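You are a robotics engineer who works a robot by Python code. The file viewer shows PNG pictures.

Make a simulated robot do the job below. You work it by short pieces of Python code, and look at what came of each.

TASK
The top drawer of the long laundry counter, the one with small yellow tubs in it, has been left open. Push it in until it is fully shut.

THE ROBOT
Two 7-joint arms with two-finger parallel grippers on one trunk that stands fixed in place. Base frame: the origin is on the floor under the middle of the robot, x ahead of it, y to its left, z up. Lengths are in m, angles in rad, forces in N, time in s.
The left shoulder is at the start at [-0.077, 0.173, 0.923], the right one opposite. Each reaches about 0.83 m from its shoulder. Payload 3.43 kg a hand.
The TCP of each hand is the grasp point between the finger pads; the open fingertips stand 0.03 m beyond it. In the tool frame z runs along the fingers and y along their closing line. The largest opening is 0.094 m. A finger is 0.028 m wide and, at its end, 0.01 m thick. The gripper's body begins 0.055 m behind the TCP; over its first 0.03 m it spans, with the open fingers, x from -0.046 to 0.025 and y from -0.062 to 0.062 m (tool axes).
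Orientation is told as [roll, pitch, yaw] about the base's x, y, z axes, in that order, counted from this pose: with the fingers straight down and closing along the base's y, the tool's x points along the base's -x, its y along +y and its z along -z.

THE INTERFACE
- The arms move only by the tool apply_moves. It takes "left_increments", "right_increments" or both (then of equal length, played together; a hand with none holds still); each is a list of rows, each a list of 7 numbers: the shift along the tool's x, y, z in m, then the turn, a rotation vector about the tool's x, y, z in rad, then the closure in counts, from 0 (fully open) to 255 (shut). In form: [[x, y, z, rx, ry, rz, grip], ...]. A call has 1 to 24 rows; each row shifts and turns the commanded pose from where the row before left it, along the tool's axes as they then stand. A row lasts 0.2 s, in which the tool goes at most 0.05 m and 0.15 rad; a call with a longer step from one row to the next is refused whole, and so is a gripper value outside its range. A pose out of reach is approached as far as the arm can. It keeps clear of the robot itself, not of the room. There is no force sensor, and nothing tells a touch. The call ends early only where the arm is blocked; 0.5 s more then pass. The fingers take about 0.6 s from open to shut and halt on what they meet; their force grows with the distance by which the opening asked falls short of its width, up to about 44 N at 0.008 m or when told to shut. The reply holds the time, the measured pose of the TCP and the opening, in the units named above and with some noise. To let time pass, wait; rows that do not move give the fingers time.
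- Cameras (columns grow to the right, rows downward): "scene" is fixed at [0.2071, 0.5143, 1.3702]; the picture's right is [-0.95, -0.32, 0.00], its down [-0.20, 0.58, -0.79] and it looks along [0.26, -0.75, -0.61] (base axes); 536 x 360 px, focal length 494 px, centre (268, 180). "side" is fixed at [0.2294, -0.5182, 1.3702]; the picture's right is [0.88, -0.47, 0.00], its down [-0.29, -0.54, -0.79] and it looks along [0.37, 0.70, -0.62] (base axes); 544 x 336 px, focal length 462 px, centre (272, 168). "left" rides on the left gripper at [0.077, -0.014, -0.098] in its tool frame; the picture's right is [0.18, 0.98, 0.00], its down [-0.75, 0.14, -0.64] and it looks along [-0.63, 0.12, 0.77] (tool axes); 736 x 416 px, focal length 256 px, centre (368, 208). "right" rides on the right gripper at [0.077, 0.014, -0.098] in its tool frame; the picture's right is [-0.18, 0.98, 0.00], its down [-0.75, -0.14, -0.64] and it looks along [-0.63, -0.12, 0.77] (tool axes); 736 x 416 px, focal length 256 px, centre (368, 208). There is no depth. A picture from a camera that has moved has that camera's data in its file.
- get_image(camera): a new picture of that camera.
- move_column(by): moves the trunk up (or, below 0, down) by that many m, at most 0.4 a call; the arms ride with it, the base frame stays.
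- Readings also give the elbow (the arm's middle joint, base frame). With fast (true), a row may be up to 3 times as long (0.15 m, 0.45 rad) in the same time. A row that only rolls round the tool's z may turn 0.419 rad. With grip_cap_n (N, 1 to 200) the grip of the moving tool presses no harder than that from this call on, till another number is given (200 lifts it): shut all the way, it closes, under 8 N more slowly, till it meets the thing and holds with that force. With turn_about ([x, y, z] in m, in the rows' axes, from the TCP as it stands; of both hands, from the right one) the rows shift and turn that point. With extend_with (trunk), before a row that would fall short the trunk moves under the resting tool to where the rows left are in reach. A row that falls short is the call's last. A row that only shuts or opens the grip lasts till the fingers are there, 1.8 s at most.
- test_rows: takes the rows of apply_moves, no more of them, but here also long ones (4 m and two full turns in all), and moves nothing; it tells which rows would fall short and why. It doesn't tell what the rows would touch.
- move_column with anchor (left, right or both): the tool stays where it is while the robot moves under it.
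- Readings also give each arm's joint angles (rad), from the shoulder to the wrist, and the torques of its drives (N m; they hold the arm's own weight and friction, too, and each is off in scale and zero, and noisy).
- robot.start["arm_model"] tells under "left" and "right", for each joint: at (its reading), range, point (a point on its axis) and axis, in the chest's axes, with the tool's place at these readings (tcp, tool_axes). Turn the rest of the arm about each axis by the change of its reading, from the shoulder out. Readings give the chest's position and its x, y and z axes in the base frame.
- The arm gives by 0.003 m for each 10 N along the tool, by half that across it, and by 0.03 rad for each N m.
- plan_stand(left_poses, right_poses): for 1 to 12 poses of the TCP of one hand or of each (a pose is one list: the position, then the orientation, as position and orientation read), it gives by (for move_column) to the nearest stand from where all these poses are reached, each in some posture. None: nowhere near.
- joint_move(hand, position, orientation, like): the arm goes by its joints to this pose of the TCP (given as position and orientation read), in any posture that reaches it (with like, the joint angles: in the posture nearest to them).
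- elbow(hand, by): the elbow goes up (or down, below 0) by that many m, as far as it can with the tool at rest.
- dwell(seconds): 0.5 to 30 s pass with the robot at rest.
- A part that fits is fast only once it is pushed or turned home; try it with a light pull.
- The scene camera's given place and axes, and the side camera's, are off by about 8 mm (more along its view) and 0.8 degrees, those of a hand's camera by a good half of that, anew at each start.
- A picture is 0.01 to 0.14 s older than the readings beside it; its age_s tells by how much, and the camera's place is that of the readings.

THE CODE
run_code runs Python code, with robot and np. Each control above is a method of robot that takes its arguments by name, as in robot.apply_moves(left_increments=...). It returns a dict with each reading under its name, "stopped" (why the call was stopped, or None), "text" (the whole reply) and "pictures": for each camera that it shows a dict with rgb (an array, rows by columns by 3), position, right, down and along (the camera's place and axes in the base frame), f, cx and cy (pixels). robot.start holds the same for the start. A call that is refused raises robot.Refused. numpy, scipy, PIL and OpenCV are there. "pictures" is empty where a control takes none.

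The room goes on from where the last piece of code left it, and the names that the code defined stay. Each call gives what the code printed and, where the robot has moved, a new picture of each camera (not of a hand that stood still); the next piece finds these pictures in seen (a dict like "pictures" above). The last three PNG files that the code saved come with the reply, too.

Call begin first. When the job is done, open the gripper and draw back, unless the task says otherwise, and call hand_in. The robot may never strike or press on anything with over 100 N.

Request:
begin()

```text
The code runs in /workdir/runs/start0.
t: 0.0
left_position: [0.4076, 0.1371, 0.9915]
left_orientation: [0.001, 0.0, -0.001]
left_finger_gap: 0.0939
left_joint angles: [-0.318, 0.391, 0.052, 1.168, -0.41, 1.532, 0.339]
left_joint torques: [-4.55, -12.11, 2.32, -6.42, 0.01, 0.1, 0.15]
left_elbow: [0.1198, 0.2237, 1.1761]
right_position: [0.409, -0.132, 0.9148]
right_orientation: [-0.001, 0.0, -0.001]
right_finger_gap: 0.094
right_joint angles: [-0.328, 0.417, -0.044, 1.37, -0.382, 1.29, 0.353]
right_joint torques: [-4.06, -13.69, 2.71, -5.08, 0.01, 0.06, -0.03]
right_elbow: [0.1262, -0.2199, 1.1703]
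trunk travel left (down, up): [-0.2, 0.135]
chest position: [-0.1056, 0.0006, 0.9283]
chest axes: [[0.9831, -0.0002, -0.183], [0.0002, 1.0, 0.0], [0.183, 0.0, 0.9831]]
at 0 s; pictures: scene, right, left, side
```

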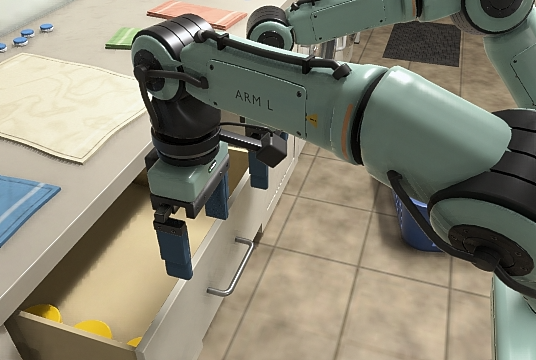

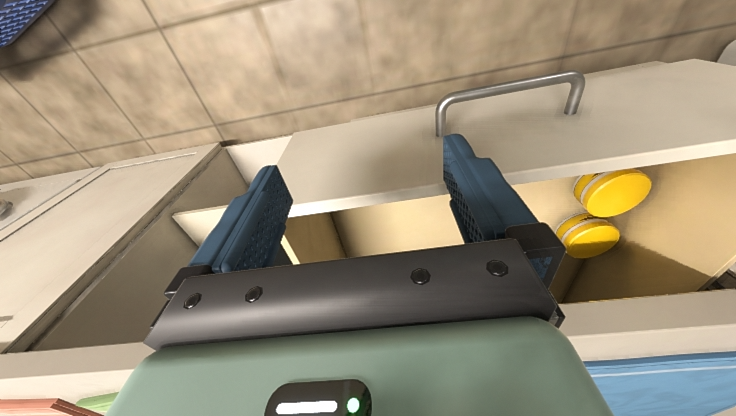

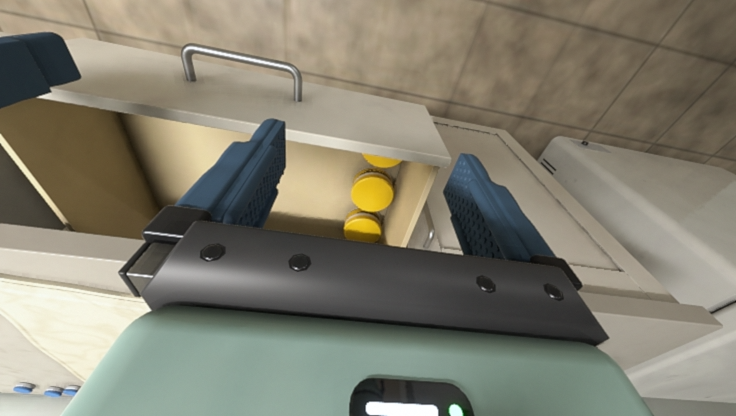

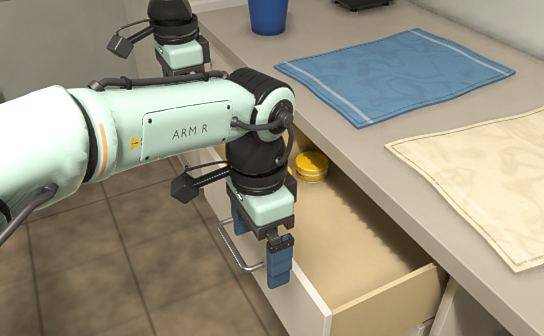

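```python
from PIL import Image
import json
P0=robot.start['pictures']
for k,p in P0.items():
    print(k,{a:(np.round(b,4).tolist() if a!='rgb' else b.shape) for a,b in p.items()})
print(robot.start.keys())
print(robot.start['arm_model'])
def big(p,name,s=2,box=None):
    im=Image.fromarray(np.asarray(p['rgb']).astype(np.uint8))
    if box: im=im.crop(box)
    im.resize((int(im.width*s),int(im.height*s)),Image.LANCZOS).save(name)
big(P0['scene'],'scene.png',2.5);big(P0['side'],'side.png',2.5);big(P0['left'],'left.png',2)
```

```text
scene {'position': [0.2071, 0.5143, 1.3702], 'right': [-0.9462, -0.3236, 0.0], 'down': [-0.1989, 0.5817, -0.7887], 'along': [0.2552, -0.7463, -0.6148], 'f': 494.5, 'cx': 268.0, 'cy': 180.0, 'age_s': 0.039, 'rgb': (360, 536, 3)}
right {'position': [0.3328, -0.1175, 1.0135], 'right': [0.1853, 0.9826, 0.0012], 'down': [0.7543, -0.1431, 0.6408], 'along': [0.6298, -0.1179, -0.7678], 'f': 255.6, 'cx': 368.0, 'cy': 208.0, 'age_s': 0.026, 'rgb': (416, 736, 3)}
left {'position': [0.3306, 0.1247, 1.09], 'right': [-0.1827, 0.9832, -0.0002], 'down': [0.7541, 0.1403, 0.6415], 'along': [0.6307, 0.117, -0.7671], 'f': 255.6, 'cx': 368.0, 'cy': 208.0, 'age_s': 0.028, 'rgb': (416, 736, 3)}
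side {'position': [0.2294, -0.5182, 1.3702], 'right': [0.8828, -0.4697, 0.0], 'down': [-0.2891, -0.5434, -0.7881], 'along': [0.3702, 0.6957, -0.6156], 'f': 461.6, 'cx': 272.0, 'cy': 168.0, 'age_s': 0.045, 'rgb': (336, 544, 3)}
dict_keys(['stopped', 'text', 't', 'left_position', 'left_orientation', 'left_finger_gap', 'left_joint angles', 'left_joint torques', 'left_elbow', 'right_position', 'right_orientation', 'right_finger_gap', 'right_joint angles', 'right_joint torques', 'right_elbow', 'trunk travel left (down, up)', 'chest position', 'chest axes', 'pictures', 'arm_model'])
{'left': {'at': [-0.31748, 0.3906, 0.05253, 1.16728, -0.4105, 1.53257, 0.33772], 'range': [[-2.25147, 2.25147], [-1.46608, 2.05949], [-2.56563, 2.56563], [0.03491, 2.56563], [-2.86234, 2.86234], [-2.00713, 2.00713], [-3.00197, 3.00197]], 'point': [[0.03, 0.1192, -0.1485], [0.03, 0.1734, 0.0], [0.065, 0.1933, 0.088], [0.1772, 0.2238, 0.2846], [0.2659, 0.2052, 0.3306], [0.4549, 0.1381, 0.3579], [0.4677, 0.1381, 0.2891]], 'axis': [[0.0, 0.3429, 0.9394], [0.3121, 0.8925, -0.3258], [-0.3617, -0.2055, -0.9094], [0.3578, 0.8701, -0.3389], [-0.9338, 0.3313, -0.1353], [0.326, 0.9434, 0.0607], [-0.1834, 0.0001, 0.9831]], 'slides': [False, False, False, False, False, False, False], 'tcp': [0.4925, 0.1381, 0.1564], 'tool_axes': [[-0.9831, 0.0002, -0.1834], [0.0002, 1.0, 0.0], [0.1834, -0.0001, -0.9831]]}, 'right': {'at': [-0.3283, 0.41661, -0.04416, 1.37096, -0.38258, 1.28945, 0.35168], 'range': [[-2.25147, 2.25147], [-1.46608, 2.05949], [-2.56563, 2.56563], [0.03491, 2.56563], [-2.86234, 2.86234], [-2.00713, 2.00713], [-3.00197, 3.00197]], 'point': [[0.03, -0.1192, -0.1485], [0.03, -0.1734, 0.0], [0.067, -0.1919, 0.0874], [0.1847, -0.2217, 0.281], [0.2811, -0.1995, 0.3042], [0.4708, -0.1326, 0.2824], [0.4836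, -0.1326, 0.2136]], 'axis': [[0.0, 0.3429, -0.9394], [-0.3224, 0.8892, 0.3246], [0.383, -0.191, 0.9038], [-0.284, 0.9067, 0.312], [0.9376, 0.3307, -0.1077], [-0.3384, 0.9389, -0.063], [0.1831, 0.0, -0.9831]], 'slides': [False, False, False, False, False, False, False], 'tcp': [0.5084, -0.1326, 0.0809], 'tool_axes': [[-0.9831, 0.0003, -0.1831], [0.0002, 1.0, 0.0], [0.1831, 0.0, -0.9831]]}}
at 0 s; pictures: scene.png, side.png, left.png
```

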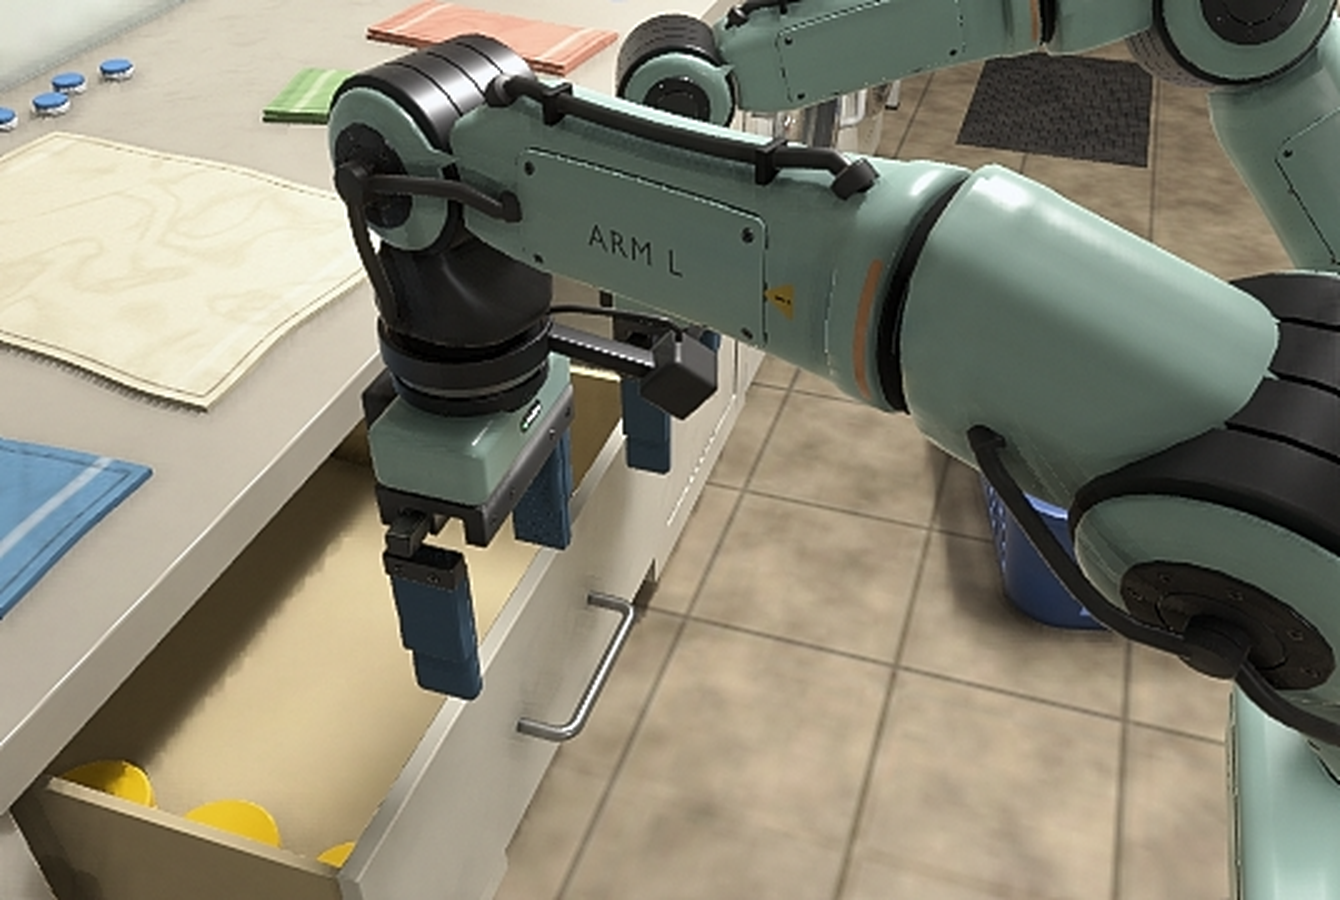

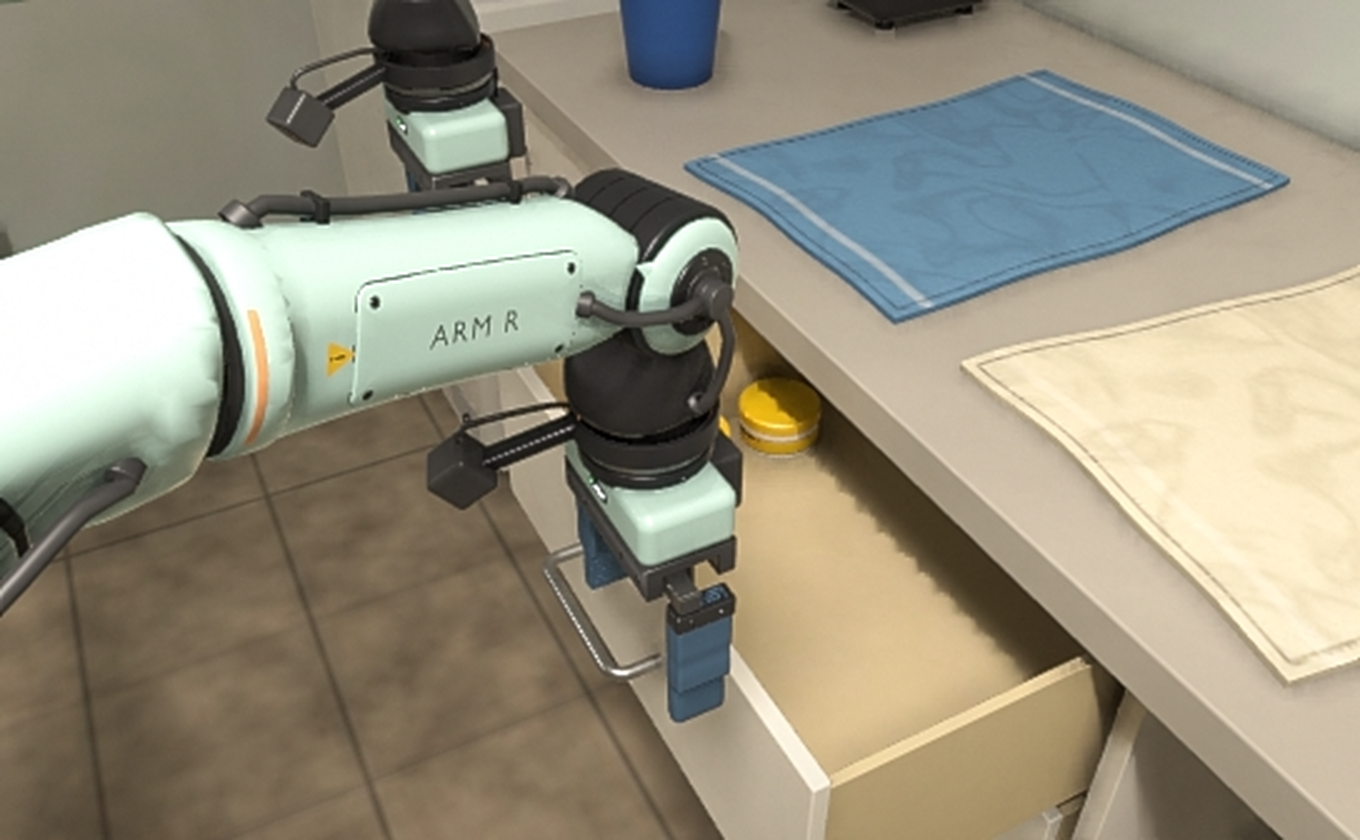

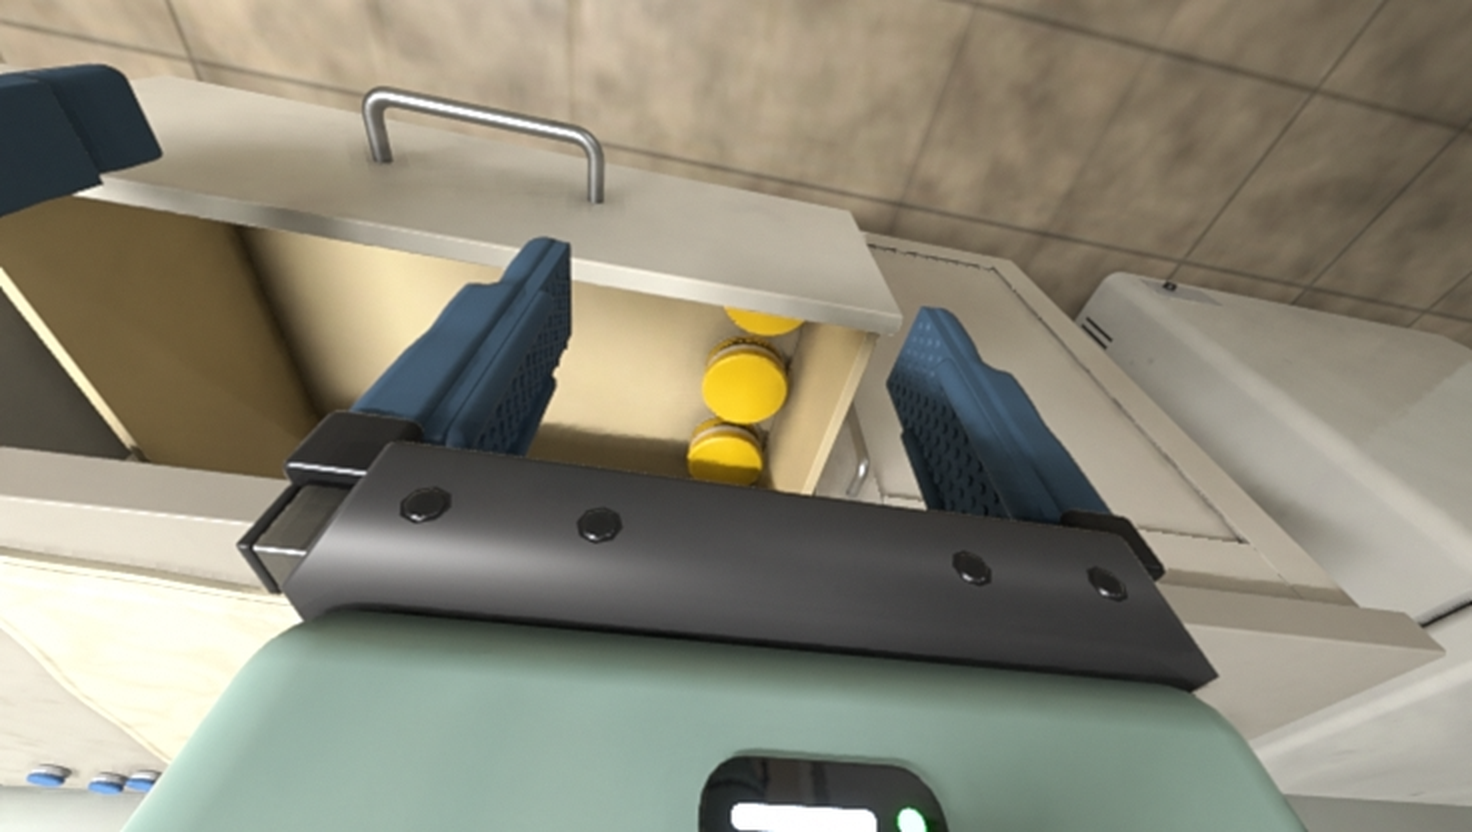

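```python
def ray(p,u,v):
    d=np.array(p['along'])+np.array(p['right'])*(u-p['cx'])/p['f']+np.array(p['down'])*(v-p['cy'])/p['f']
    return np.array(p['position']),d/np.linalg.norm(d)
def tri(obs):
    A=np.zeros((3,3));b=np.zeros(3);R=[]
    for p,u,v in obs:
        o,d=ray(p,u,v);M=np.eye(3)-np.outer(d,d);A+=M;b+=M@o;R.append((o,M))
    x=np.linalg.solve(A,b)
    return np.round(x,4),[round(float(np.linalg.norm(M@(x-o))),4) for o,M in R]
def proj(p,x):
    d=np.array(x)-np.array(p['position']);z=d@np.array(p['along'])
    return np.round([p['cx']+p['f']*(d@np.array(p['right']))/z,p['cy']+p['f']*(d@np.array(p['down']))/z],1)
def onplane(p,u,v,ax,val):
    o,d=ray(p,u,v);return np.round(o+d*(val-o[ax])/d[ax],4)
sc,sd,L,R=P0['scene'],P0['side'],P0['left'],P0['right']
print('handle base +y',tri([(sc,521/2.5,727/2.5),(L,298,101),(R,570,113)]))
print('handle base -y',tri([(sc,592/2.5,599/2.5),(L,191,80),(R,440,135),(sd,660/2.5,662/2.5)]))
print('handle corner +y',tri([(sc,570/2.5,733/2.5),(L,296,68),(R,579,77),(sd,549/2.5,563/2.5)]))
print('handle corner -y',tri([(sc,630/2.5,607/2.5),(L,187,47),(R,443,101),(sd,618/2.5,674/2.5)]))
print('front top +y outer',tri([(sc,357/2.5,880/2.5),(L,451,158)]))
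print('front top -y outer',tri([(sd,815/2.5,793/2.5),(R,172,214)]))
print('front bottom +y',tri([(L,425,105),(R,696,59)]))
big(R,'right.png',2)
```

```text
handle base +y (array([0.4557, 0.0617, 0.7558]), [0.0056, 0.0088, 0.0042])
handle base -y (array([ 0.4555, -0.0614,  0.7586]), [0.0089, 0.0116, 0.0035, 0.0053])
handle corner +y (array([0.4223, 0.0596, 0.7612]), [0.0063, 0.0132, 0.0018, 0.0069])
handle corner -y (array([ 0.4232, -0.0583,  0.7604]), [0.0094, 0.0133, 0.0029, 0.0067])
front top +y outer (array([0.4549, 0.2401, 0.8403]), [0.0052, 0.0052])
front top -y outer (array([ 0.428 , -0.2652,  0.8898]), [0.0103, 0.0103])
front bottom +y (array([0.4497, 0.2348, 0.6854]), [0.006, 0.006])
at 0 s; pictures: right.png
```

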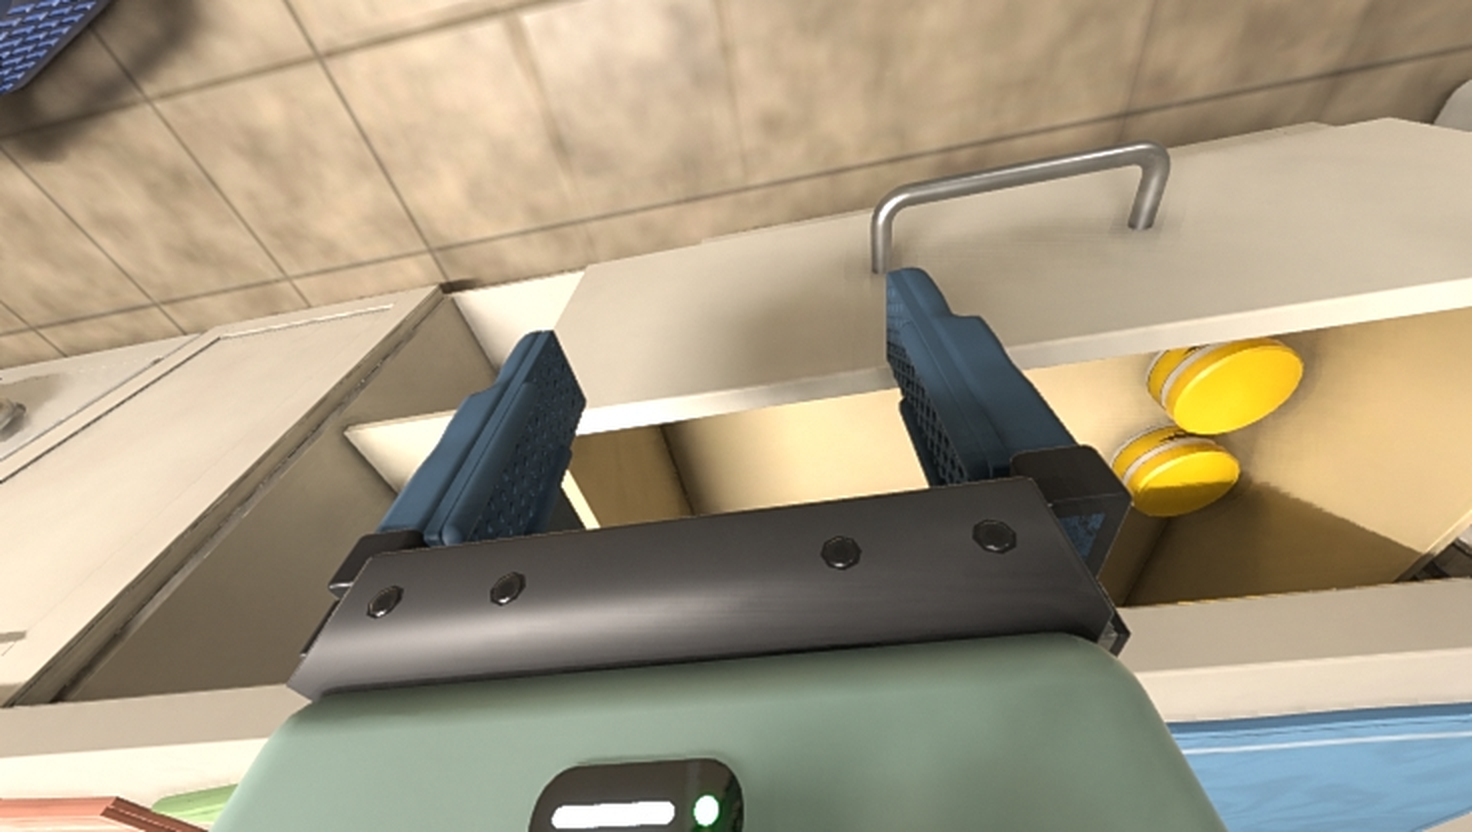

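```python
from scipy.spatial.transform import Rotation as Rot
def plane_of(p,a,b):
    o,d1=ray(p,*a);_,d2=ray(p,*b);n=np.cross(d1,d2);n/=np.linalg.norm(n);return n,n@o
def yline(obs):
    A=[];B=[]
    for p,a,b in obs:
        for q in (a,b):
            o,d=ray(p,*q);n=np.array([d[2],-d[0]]);n/=np.linalg.norm(n);A.append(n);B.append(n@o[[0,2]])
    x=np.linalg.lstsq(np.array(A),np.array(B),rcond=None)[0]
    return np.round(x,4),np.round(np.array(A)@x-B,4)
print('counter top edge',yline([(sc,(0,750/2.5),(378/2.5,352/2.5)),(sd,(740/2.5,270/2.5),(1340/2.5,830/2.5)),(L,(0,248),(720,326)),(R,(0,378),(735,311))]))
print('counter low edge',yline([(sc,(0,815/2.5),(362/2.5,420/2.5)),(sd,(740/2.5,312/2.5),(1290/2.5,838/2.5)),(L,(0,224),(703,306)),(R,(0,354),(735,289))]))
print('front top outer',yline([(sc,(357/2.5,880/2.5),(530/2.5,590/2.5)),(sd,(815/2.5,793/2.5),(730/2.5,665/2.5)),(L,(52,88),(451,158)),(R,(292,205),(735,140))]))
print('side: front -y top corner',onplane(sd,815/2.5,793/2.5,2,0.84),'side wall end',onplane(sd,1085/2.5,660/2.5,1,-0.225),'cab',onplane(sd,1125/2.5,692/2.5,1,-0.245),onplane(sd,1075/2.5,838/2.5,1,-0.245))
for pit in (-1.1,-1.25):
    print(robot.plan_stand(left_poses=[[0.36,0.02,0.81,0,pit,0],[0.65,0.02,0.81,0,pit,0]])['text'])
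    print(robot.plan_stand(right_poses=[[0.36,-0.02,0.81,0,pit,0],[0.65,-0.02,0.81,0,pit,0]])['text'])
```

```text
counter top edge (array([0.6478, 0.8838]), array([-0.0048, -0.0039,  0.0087,  0.0008, -0.0023,  0.0006,  0.0043,
       -0.0033]))
counter low edge (array([0.6412, 0.856 ]), array([-0.003 , -0.0048,  0.0067,  0.0046, -0.0047, -0.0032,  0.0006,
        0.004 ]))
front top outer (array([0.4547, 0.8471]), array([ 0.0025,  0.0044,  0.0029,  0.006 , -0.0089, -0.0079, -0.0004,
        0.0013]))
side: front -y top corner [ 0.4609 -0.2349  0.84  ] side wall end [ 0.6644 -0.225   0.8232] cab [ 0.6835 -0.245   0.8038] [ 0.6881 -0.245   0.6421]
by: 0.1
by: 0.1
by: 0.1
by: 0.1
at 0 s; pictures: scene, side
```

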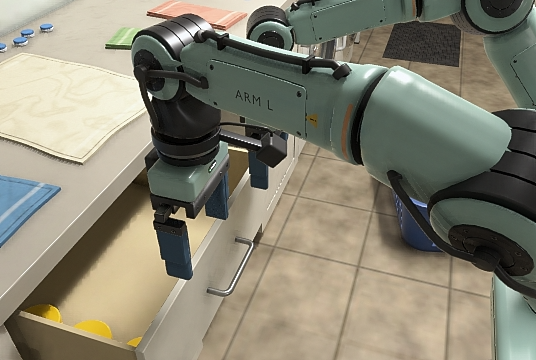

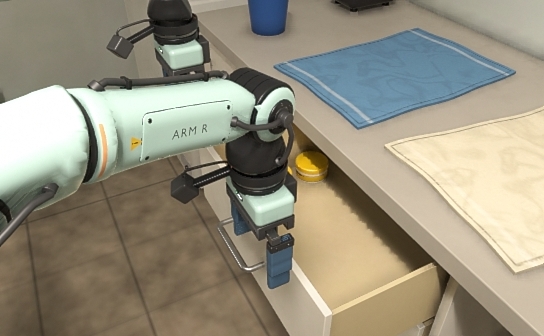

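```python
R0=np.diag([-1.,1.,-1.])
def Rm(rpy): return Rot.from_euler('xyz',rpy).as_matrix()@R0
state=dict(robot.start)
def pose(h): return np.array(state[h+'_position']),Rm(state[h+'_orientation'])
def rows(p,Rr,wps,grip,step=0.03,rstep=0.1):
    out=[];p=np.array(p,float)
    for q,rpy in wps:
        q=np.array(q,float);Q=Rm(rpy);rv=Rot.from_matrix(Rr.T@Q).as_rotvec()
        n=max(1,int(np.ceil(max(np.linalg.norm(q-p)/step,np.linalg.norm(rv)/rstep)-1e-6)))
        dp=(q-p)/n;dR=Rot.from_rotvec(rv/n).as_matrix()
        for i in range(n):
            out.append([*map(float,Rr.T@dp),*map(float,rv/n),grip]);Rr=Rr@dR
        p=q
    return out
def test(h,wps,grip=255):
    p,Rr=pose(h);r=rows(p,Rr,wps,grip,step=0.08,rstep=0.3)
    t=robot.test_rows(**{h+'_increments':r});print(h,len(r),t['text'])
for h,y in (('left',0.03),('right',-0.03)):
  for pit in (-0.8,-1.0):
    print(pit)
    p,_=pose(h)
    test(h,[([0.35,p[1],0.92],[0,pit/2,0]),([0.38,y,0.82],[0,pit,0]),([0.65,y,0.82],[0,pit,0])])
```

```text
-0.8
left 8 every row is in reach
-1.0
left 8 every row is in reach
-0.8
right 8 every row is in reach
-1.0
right 8 every row is in reach
at 0 s; pictures: scene, side
```

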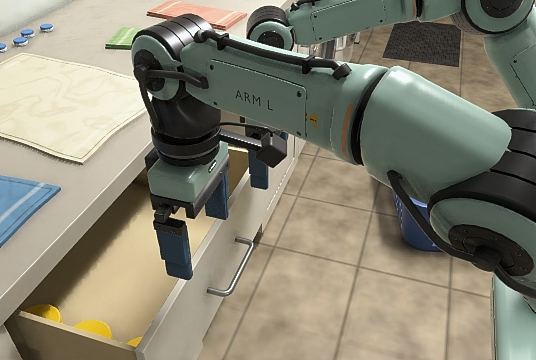

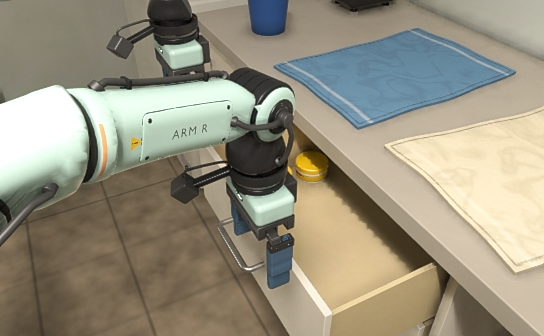

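```python
def show(r):
    print('stopped',r['stopped'],'t',r['t'])
    for h in ('left','right'):
        print(h,r.get(h+'_position'),r.get(h+'_orientation'),r.get(h+'_finger_gap'),'elbow',r.get(h+'_elbow'),'\n  q',r.get(h+'_joint angles'),'tau',r.get(h+'_joint torques'))
def go(h,wps,grip,step=0.025,rstep=0.1,v=True):
    p,Rr=pose(h);rw=rows(p,Rr,wps,grip,step,rstep)
    r=robot.apply_moves(**{h+'_increments':rw});state.update(r)
    if v: show(r)
    return r
go('left',[([0.40,0.25,1.0],[0,0,0])],0)
go('right',[([0.35,-0.11,0.92],[0,-0.5,0]),([0.36,-0.02,0.85],[0,-1.0,0])],255)
```

```text
stopped None t 1.6
left [0.399, 0.2521, 1.0006] [-0.001, 0.0, -0.001] 0.0939 elbow [0.0992, 0.2624, 1.1807] 
  q [-0.127, 0.295, -0.005, 1.155, -0.361, 1.541, 0.072] tau [-3.88, -12.65, 1.51, -6.25, -0.13, -0.02, 0.18]
right [0.409, -0.1321, 0.9148] [-0.001, 0.0, -0.001] 0.094 elbow [0.1262, -0.2199, 1.1703] 
  q [-0.328, 0.417, -0.044, 1.372, -0.382, 1.29, 0.353] tau [-4.23, -13.54, 2.94, -5.13, 0.04, 0.06, -0.02]
stopped None t 4.4
left [0.3988, 0.2519, 1.0006] [0.001, 0.0, -0.001] 0.0939 elbow [0.0972, 0.2631, 1.1794] 
  q [-0.127, 0.295, -0.005, 1.157, -0.363, 1.541, 0.073] tau [-3.59, -11.97, 1.77, -6.58, 0.02, 0.06, 0.11]
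right [0.3594, -0.0203, 0.8507] [0.002, -1.002, -0.002] 0.0001 elbow [0.1021, -0.1895, 1.1953] 
  q [-0.609, 0.382, -0.009, 2.344, -2.231, 0.92, 2.421] tau [-3.19, -9.53, 3.13, -3.49, -0.56, 0.81, 0.02]
at 4 s; pictures: scene, right, left, side
```

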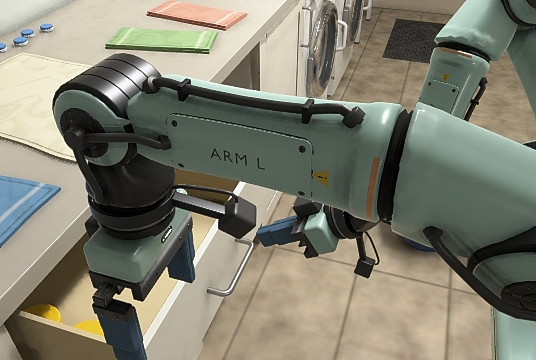

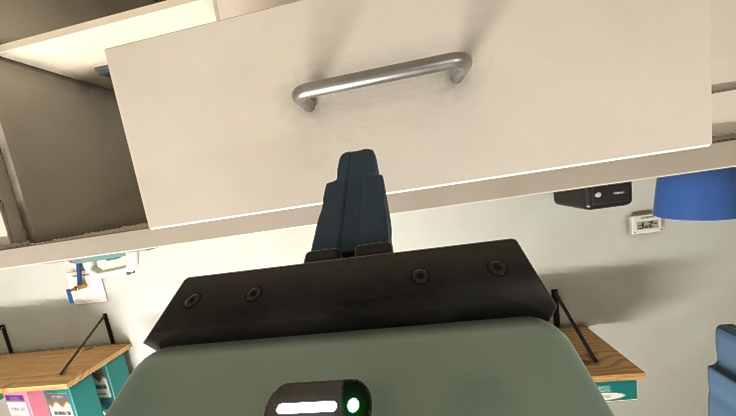

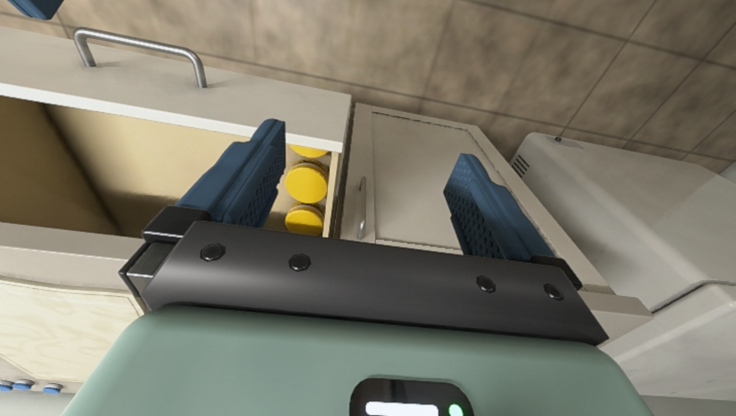

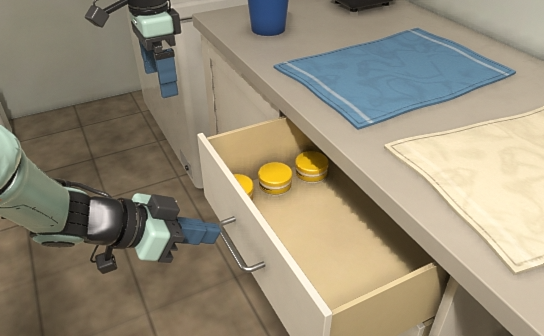

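```python
P1=dict(seen);R1,L1=P1['right'],P1['left']
print('handle base +y',tri([(R1,458,77),(R,570,113)]),tri([(L1,203,86),(L,298,101),(R1,458,77),(R,570,113)]))
print('handle base -y',tri([(R1,308,105),(R,440,135)]),tri([(L1,89,65),(L,191,80),(R1,308,105),(R,440,135)]))
print('top +y',tri([(R1,711,145),(L1,343,141),(L,451,158),(P1['side'],198,136)]))
print('bottom -y',tri([(R1,106,49),(R,294,133)]))
print('top -y',tri([(R1,150,228),(sd,815/2.5,793/2.5)]))
go('right',[([0.40,-0.01,0.822],[0,-1.0,0])],255,step=0.012)
```

```text
handle base +y (array([0.451 , 0.0534, 0.7746]), [0.0014, 0.0014]) (array([0.4464, 0.0562, 0.7723]), [0.0052, 0.005, 0.005, 0.0061])
handle base -y (array([ 0.4509, -0.0664,  0.7737]), [0.0008, 0.0008]) (array([ 0.445, -0.064,  0.773]), [0.0036, 0.0046, 0.0027, 0.0063])
top +y (array([0.4498, 0.2304, 0.8523]), [0.0061, 0.0076, 0.007, 0.0094])
bottom -y (array([ 0.4523, -0.2369,  0.6942]), [0.0014, 0.0014])
top -y (array([ 0.4551, -0.242 ,  0.8546]), [0.0007, 0.0007])
stopped None t 5.8
left [0.399, 0.252, 1.0005] [0.001, 0.0, -0.001] 0.0939 elbow [0.0972, 0.2631, 1.1794] 
  q [-0.127, 0.295, -0.005, 1.157, -0.363, 1.541, 0.073] tau [-3.82, -12.05, 1.84, -6.6, 0.02, 0.07, 0.14]
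right [0.4002, -0.0106, 0.8212] [0.004, -1.001, -0.003] 0.0001 elbow [0.1352, -0.1708, 1.1666] 
  q [-0.552, 0.52, -0.021, 2.201, -2.304, 0.892, 2.445] tau [-3.77, -11.4, 3.03, -3.41, -0.52, 0.76, -0.01]
at 6 s; pictures: scene, right, side
```

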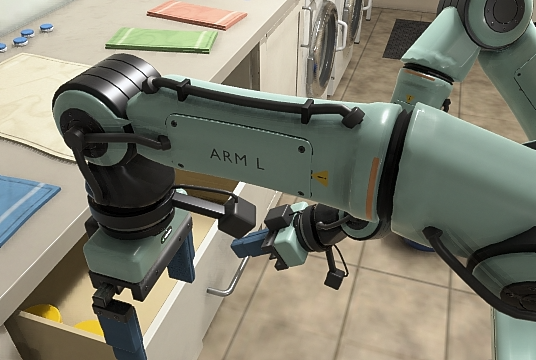

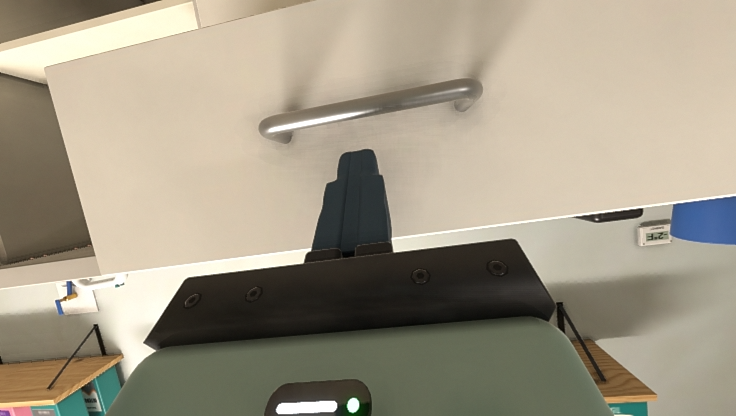

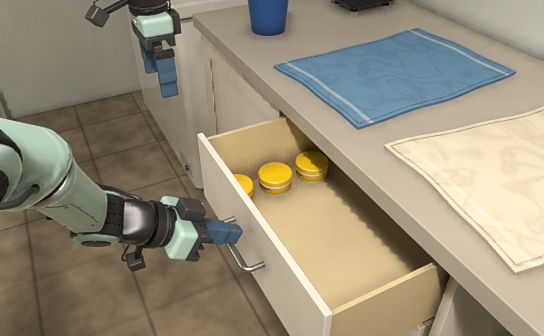

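```python
go('right',[([0.43,-0.01,0.824],[0,-1.0,0])],255,step=0.005)
go('right',[([0.53,-0.01,0.824],[0,-1.0,0])],255,step=0.007)
```

```text
stopped None t 7.4
left [0.3989, 0.252, 1.0006] [0.001, 0.0, -0.001] 0.0939 elbow [0.0972, 0.2631, 1.1794] 
  q [-0.127, 0.295, -0.005, 1.155, -0.363, 1.541, 0.073] tau [-3.87, -12.09, 1.64, -6.62, 0.01, 0.03, 0.12]
right [0.4296, -0.0093, 0.8235] [0.002, -0.996, -0.002] 0.0001 elbow [0.1424, -0.1674, 1.16] 
  q [-0.527, 0.546, -0.03, 2.096, -2.29, 0.824, 2.382] tau [-3.96, -13.99, 2.52, -4.77, -0.61, 1.1, -0.08]
stopped None t 10.8
left [0.3989, 0.2519, 1.0005] [0.001, 0.0, -0.001] 0.0939 elbow [0.1004, 0.2618, 1.1816] 
  q [-0.127, 0.295, -0.005, 1.155, -0.363, 1.541, 0.073] tau [-3.9, -12.11, 1.86, -6.61, -0.02, 0.09, 0.11]
right [0.5298, -0.0084, 0.8249] [0.003, -0.998, -0.004] 0.0001 elbow [0.1731, -0.1514, 1.1272] 
  q [-0.483, 0.7, -0.094, 1.695, -2.173, 0.6, 2.169] tau [-5.82, -15.8, 3.14, -5.49, -0.65, 0.5, -0.08]
at 11 s; pictures: scene, right, side
```

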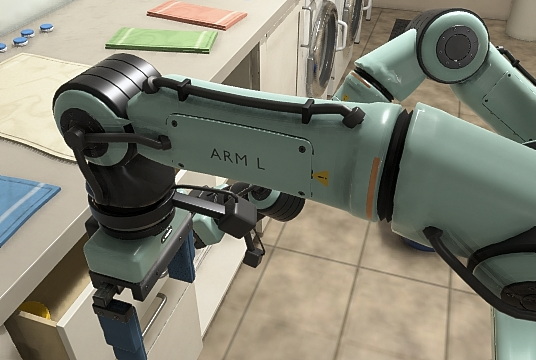

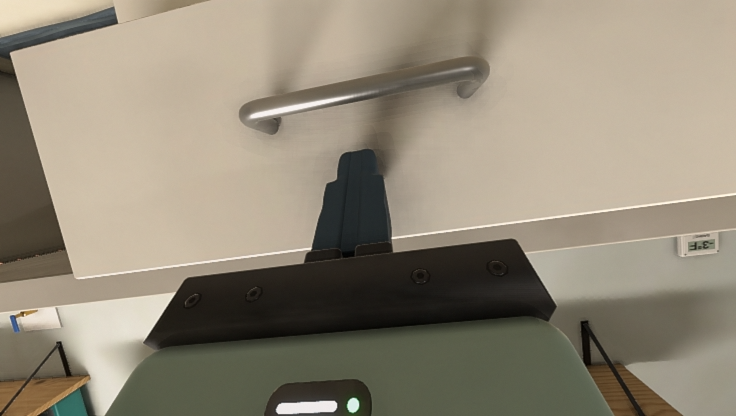

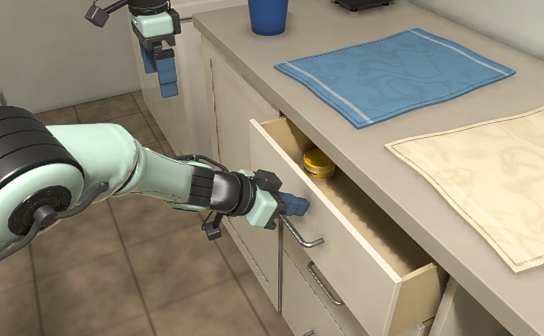

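```python
go('right',[([0.60,-0.01,0.823],[0,-1.0,0])],255,step=0.006)
r=robot.get_image(camera='left');Lp=r['pictures']['left'];big(Lp,'left.png',2)
r=robot.get_image(camera='side');Sp=r['pictures']['side'];big(Sp,'side.png',3,(190,60,544,336))
```

```text
stopped None t 13.5
left [0.3988, 0.2521, 1.0005] [0.001, 0.0, -0.001] 0.0939 elbow [0.098, 0.2608, 1.1806] 
  q [-0.127, 0.295, -0.005, 1.159, -0.363, 1.539, 0.073] tau [-3.9, -12.0, 1.73, -6.42, 0.01, 0.07, 0.13]
right [0.5997, -0.0099, 0.8235] [-0.012, -1.004, 0.012] 0.0001 elbow [0.2011, -0.1316, 1.0881] 
  q [-0.463, 0.857, -0.159, 1.347, -1.944, 0.445, 1.908] tau [-5.13, -17.35, 1.47, -4.98, -0.44, 0.5, 0.03]
at 14 s; pictures: scene, right, side, left.png, side.png
```

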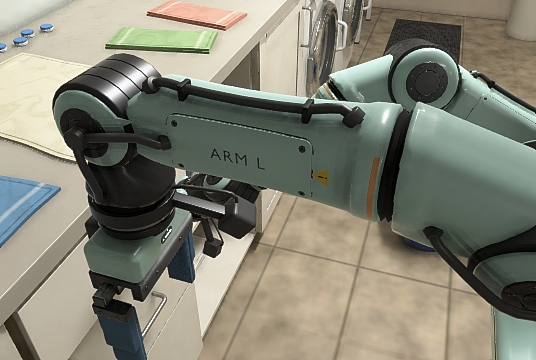

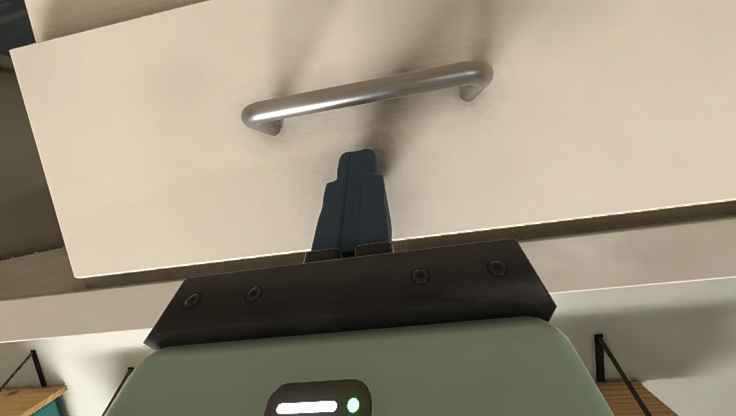

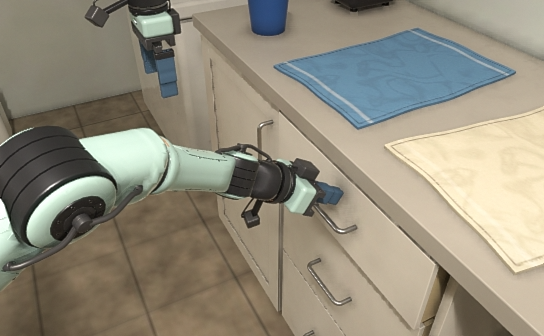

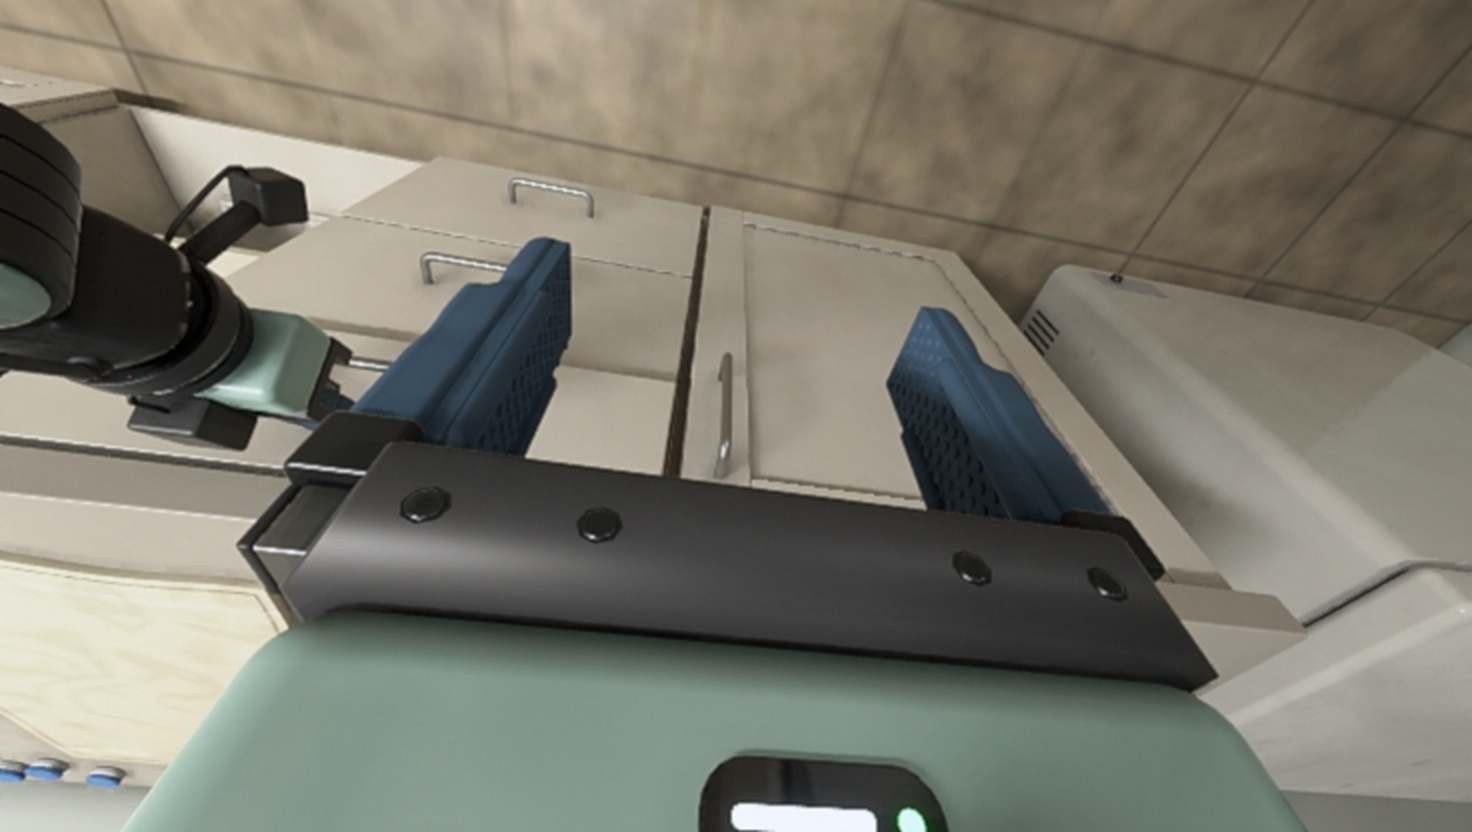

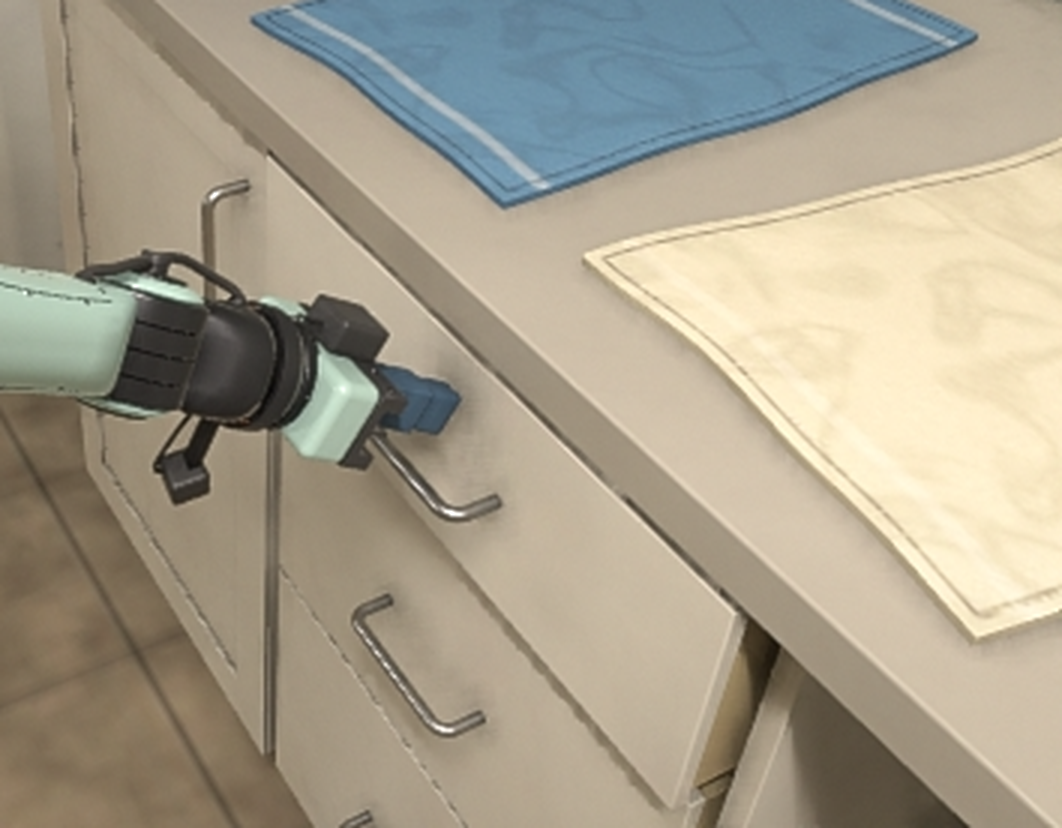

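```python
f=lambda u,v:(190+u/3,60+v/3)
print('top drawer corner',onplane(Sp,*f(675,808),1,-0.236),'lower drawer corner',onplane(Sp,*f(692,806),1,-0.236), 'lower', onplane(Sp,*f(688,826),1,-0.236))
print('handles',onplane(Sp,*f(497,501),1,-0.064),onplane(Sp,*f(482,717),1,-0.064))
Rc=Rm([0,-1.0,0])
def nudge(dx):
    d=Rc.T@np.array([dx,0,0])
    r=robot.apply_moves(right_increments=[[*map(float,d/2),0,0,0,255]]*2);state.update(r);return r
x0=state['right_position'][0];cum=0;tau0=np.array(state['right_joint torques'])
for i in range(12):
    r=nudge(0.004);cum+=0.004
    lag=x0+cum-r['right_position'][0];tau=np.array(r['right_joint torques'])
    print(round(cum,3),r['right_position'],r['right_orientation'],'lag',round(lag,4),tau,r['stopped'])
    if lag>0.0025 or r['stopped']: break
big(robot.get_image(camera='side')['pictures']['side'],'side.png',3,(190,60,544,336))
```

```text
top drawer corner [ 0.6545 -0.236   0.6722] lower drawer corner [ 0.6694 -0.236   0.6634] lower [ 0.6721 -0.236   0.641 ]
handles [ 0.6434 -0.064   0.7689] [ 0.6611 -0.064   0.5441]
0.004 [0.6042, -0.0101, 0.8233] [-0.012, -1.001, 0.013] lag -0.0005 [ -5.82 -18.15   1.69  -6.41  -0.44   0.43  -0.09] None
0.008 [0.6078, -0.0101, 0.8243] [-0.011, -1.001, 0.012] lag -0.0001 [ -4.96 -17.68   1.45  -5.98  -0.46   0.5    0.  ] None
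0.012 [0.6113, -0.0093, 0.8235] [-0.011, -1.001, 0.012] lag 0.0004 [ -5.31 -18.73   1.47  -6.56  -0.41   0.48  -0.05] None
0.016 [0.6139, -0.0102, 0.8232] [-0.012, -1.002, 0.01] lag 0.0018 [ -5.13 -17.09   1.66  -5.81  -0.31   0.21  -0.07] None
0.02 [0.6141, -0.0102, 0.8234] [-0.013, -0.999, 0.011] lag 0.0056 [ -5.   -19.79   1.6   -9.2   -0.96   0.1   -0.04] None
at 17 s; pictures: scene, right, side, side.png
```

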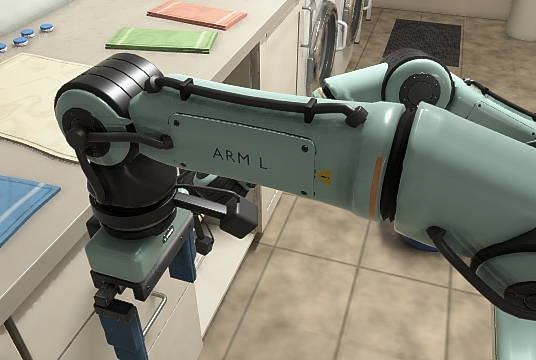

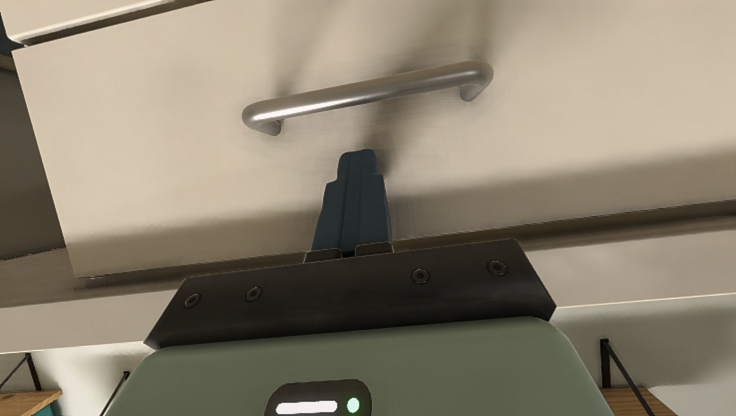

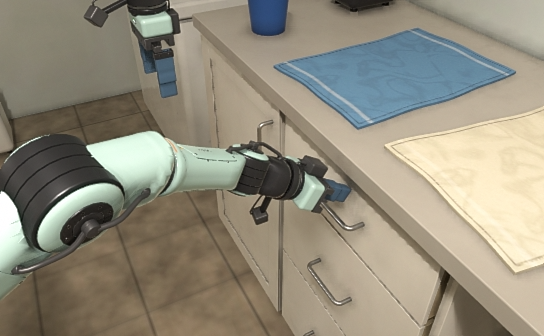

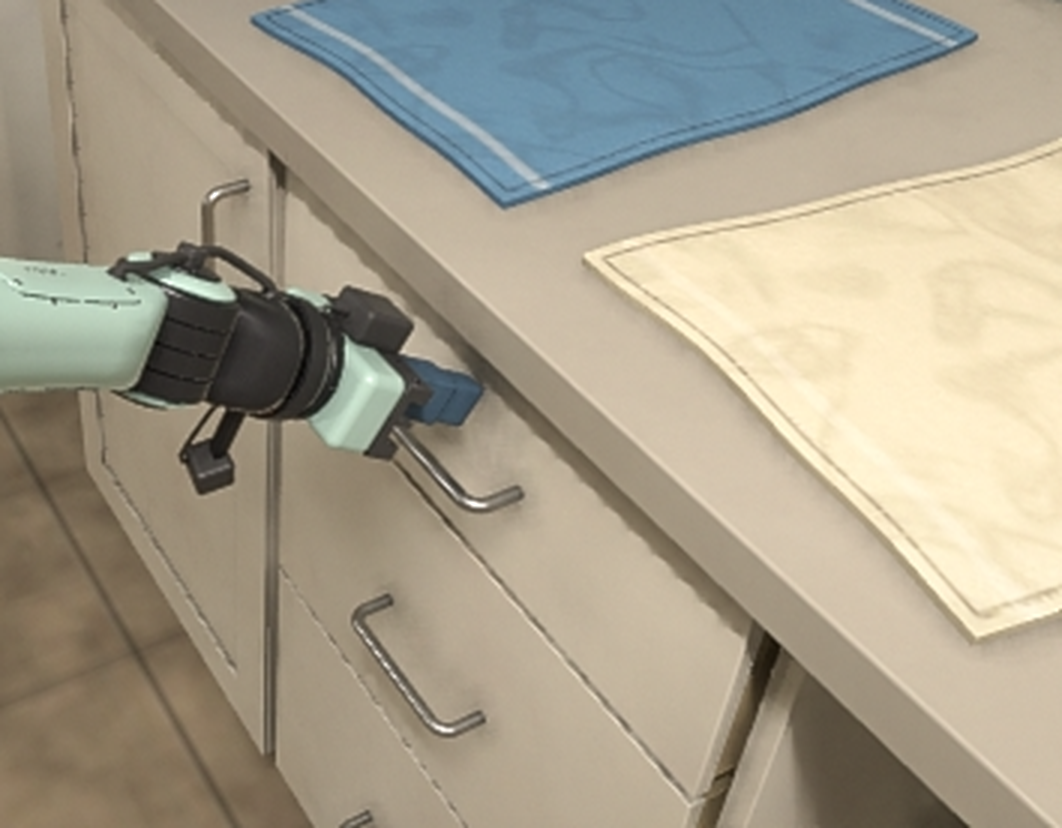

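```python
go('right',[([0.57,-0.01,0.824],[0,-1.0,0])],255,step=0.008,v=False)
go('right',[([0.46,-0.06,0.85],[0,-1.0,0])],255,step=0.02,v=False)
r=robot.apply_moves(right_increments=[[0,0,0,0,0,0,0]]);state.update(r)
r=robot.dwell(seconds=3);state.update(r);show(r)
Sp=robot.get_image(camera='side')['pictures']['side'];big(Sp,'side.png',3,(190,60,544,336));big(Sp,'side_zoom.png',8,(370,240,480,336))
Lp=robot.get_image(camera='left')['pictures']['left'];big(Lp,'left.png',3,(60,40,500,270))
```

```text
stopped None t 24.2
left [0.3986, 0.2518, 1.0004] [0.001, 0.0, -0.001] 0.0939 elbow [0.0979, 0.2594, 1.1816] 
  q [-0.127, 0.295, -0.005, 1.154, -0.363, 1.543, 0.072] tau [-3.79, -12.14, 1.88, -6.41, -0.02, 0.06, 0.12]
right [0.4595, -0.0599, 0.85] [0.004, -1.0, -0.002] 0.0938 elbow [0.1282, -0.2005, 1.1723] 
  q [-0.449, 0.445, -0.077, 2.054, -2.335, 0.67, 2.314] tau [-3.93, -12.58, 2.92, -3.91, -0.43, 0.67, -0.04]
at 24 s; pictures: scene, right, side, side.png, side_zoom.png, left.png
```

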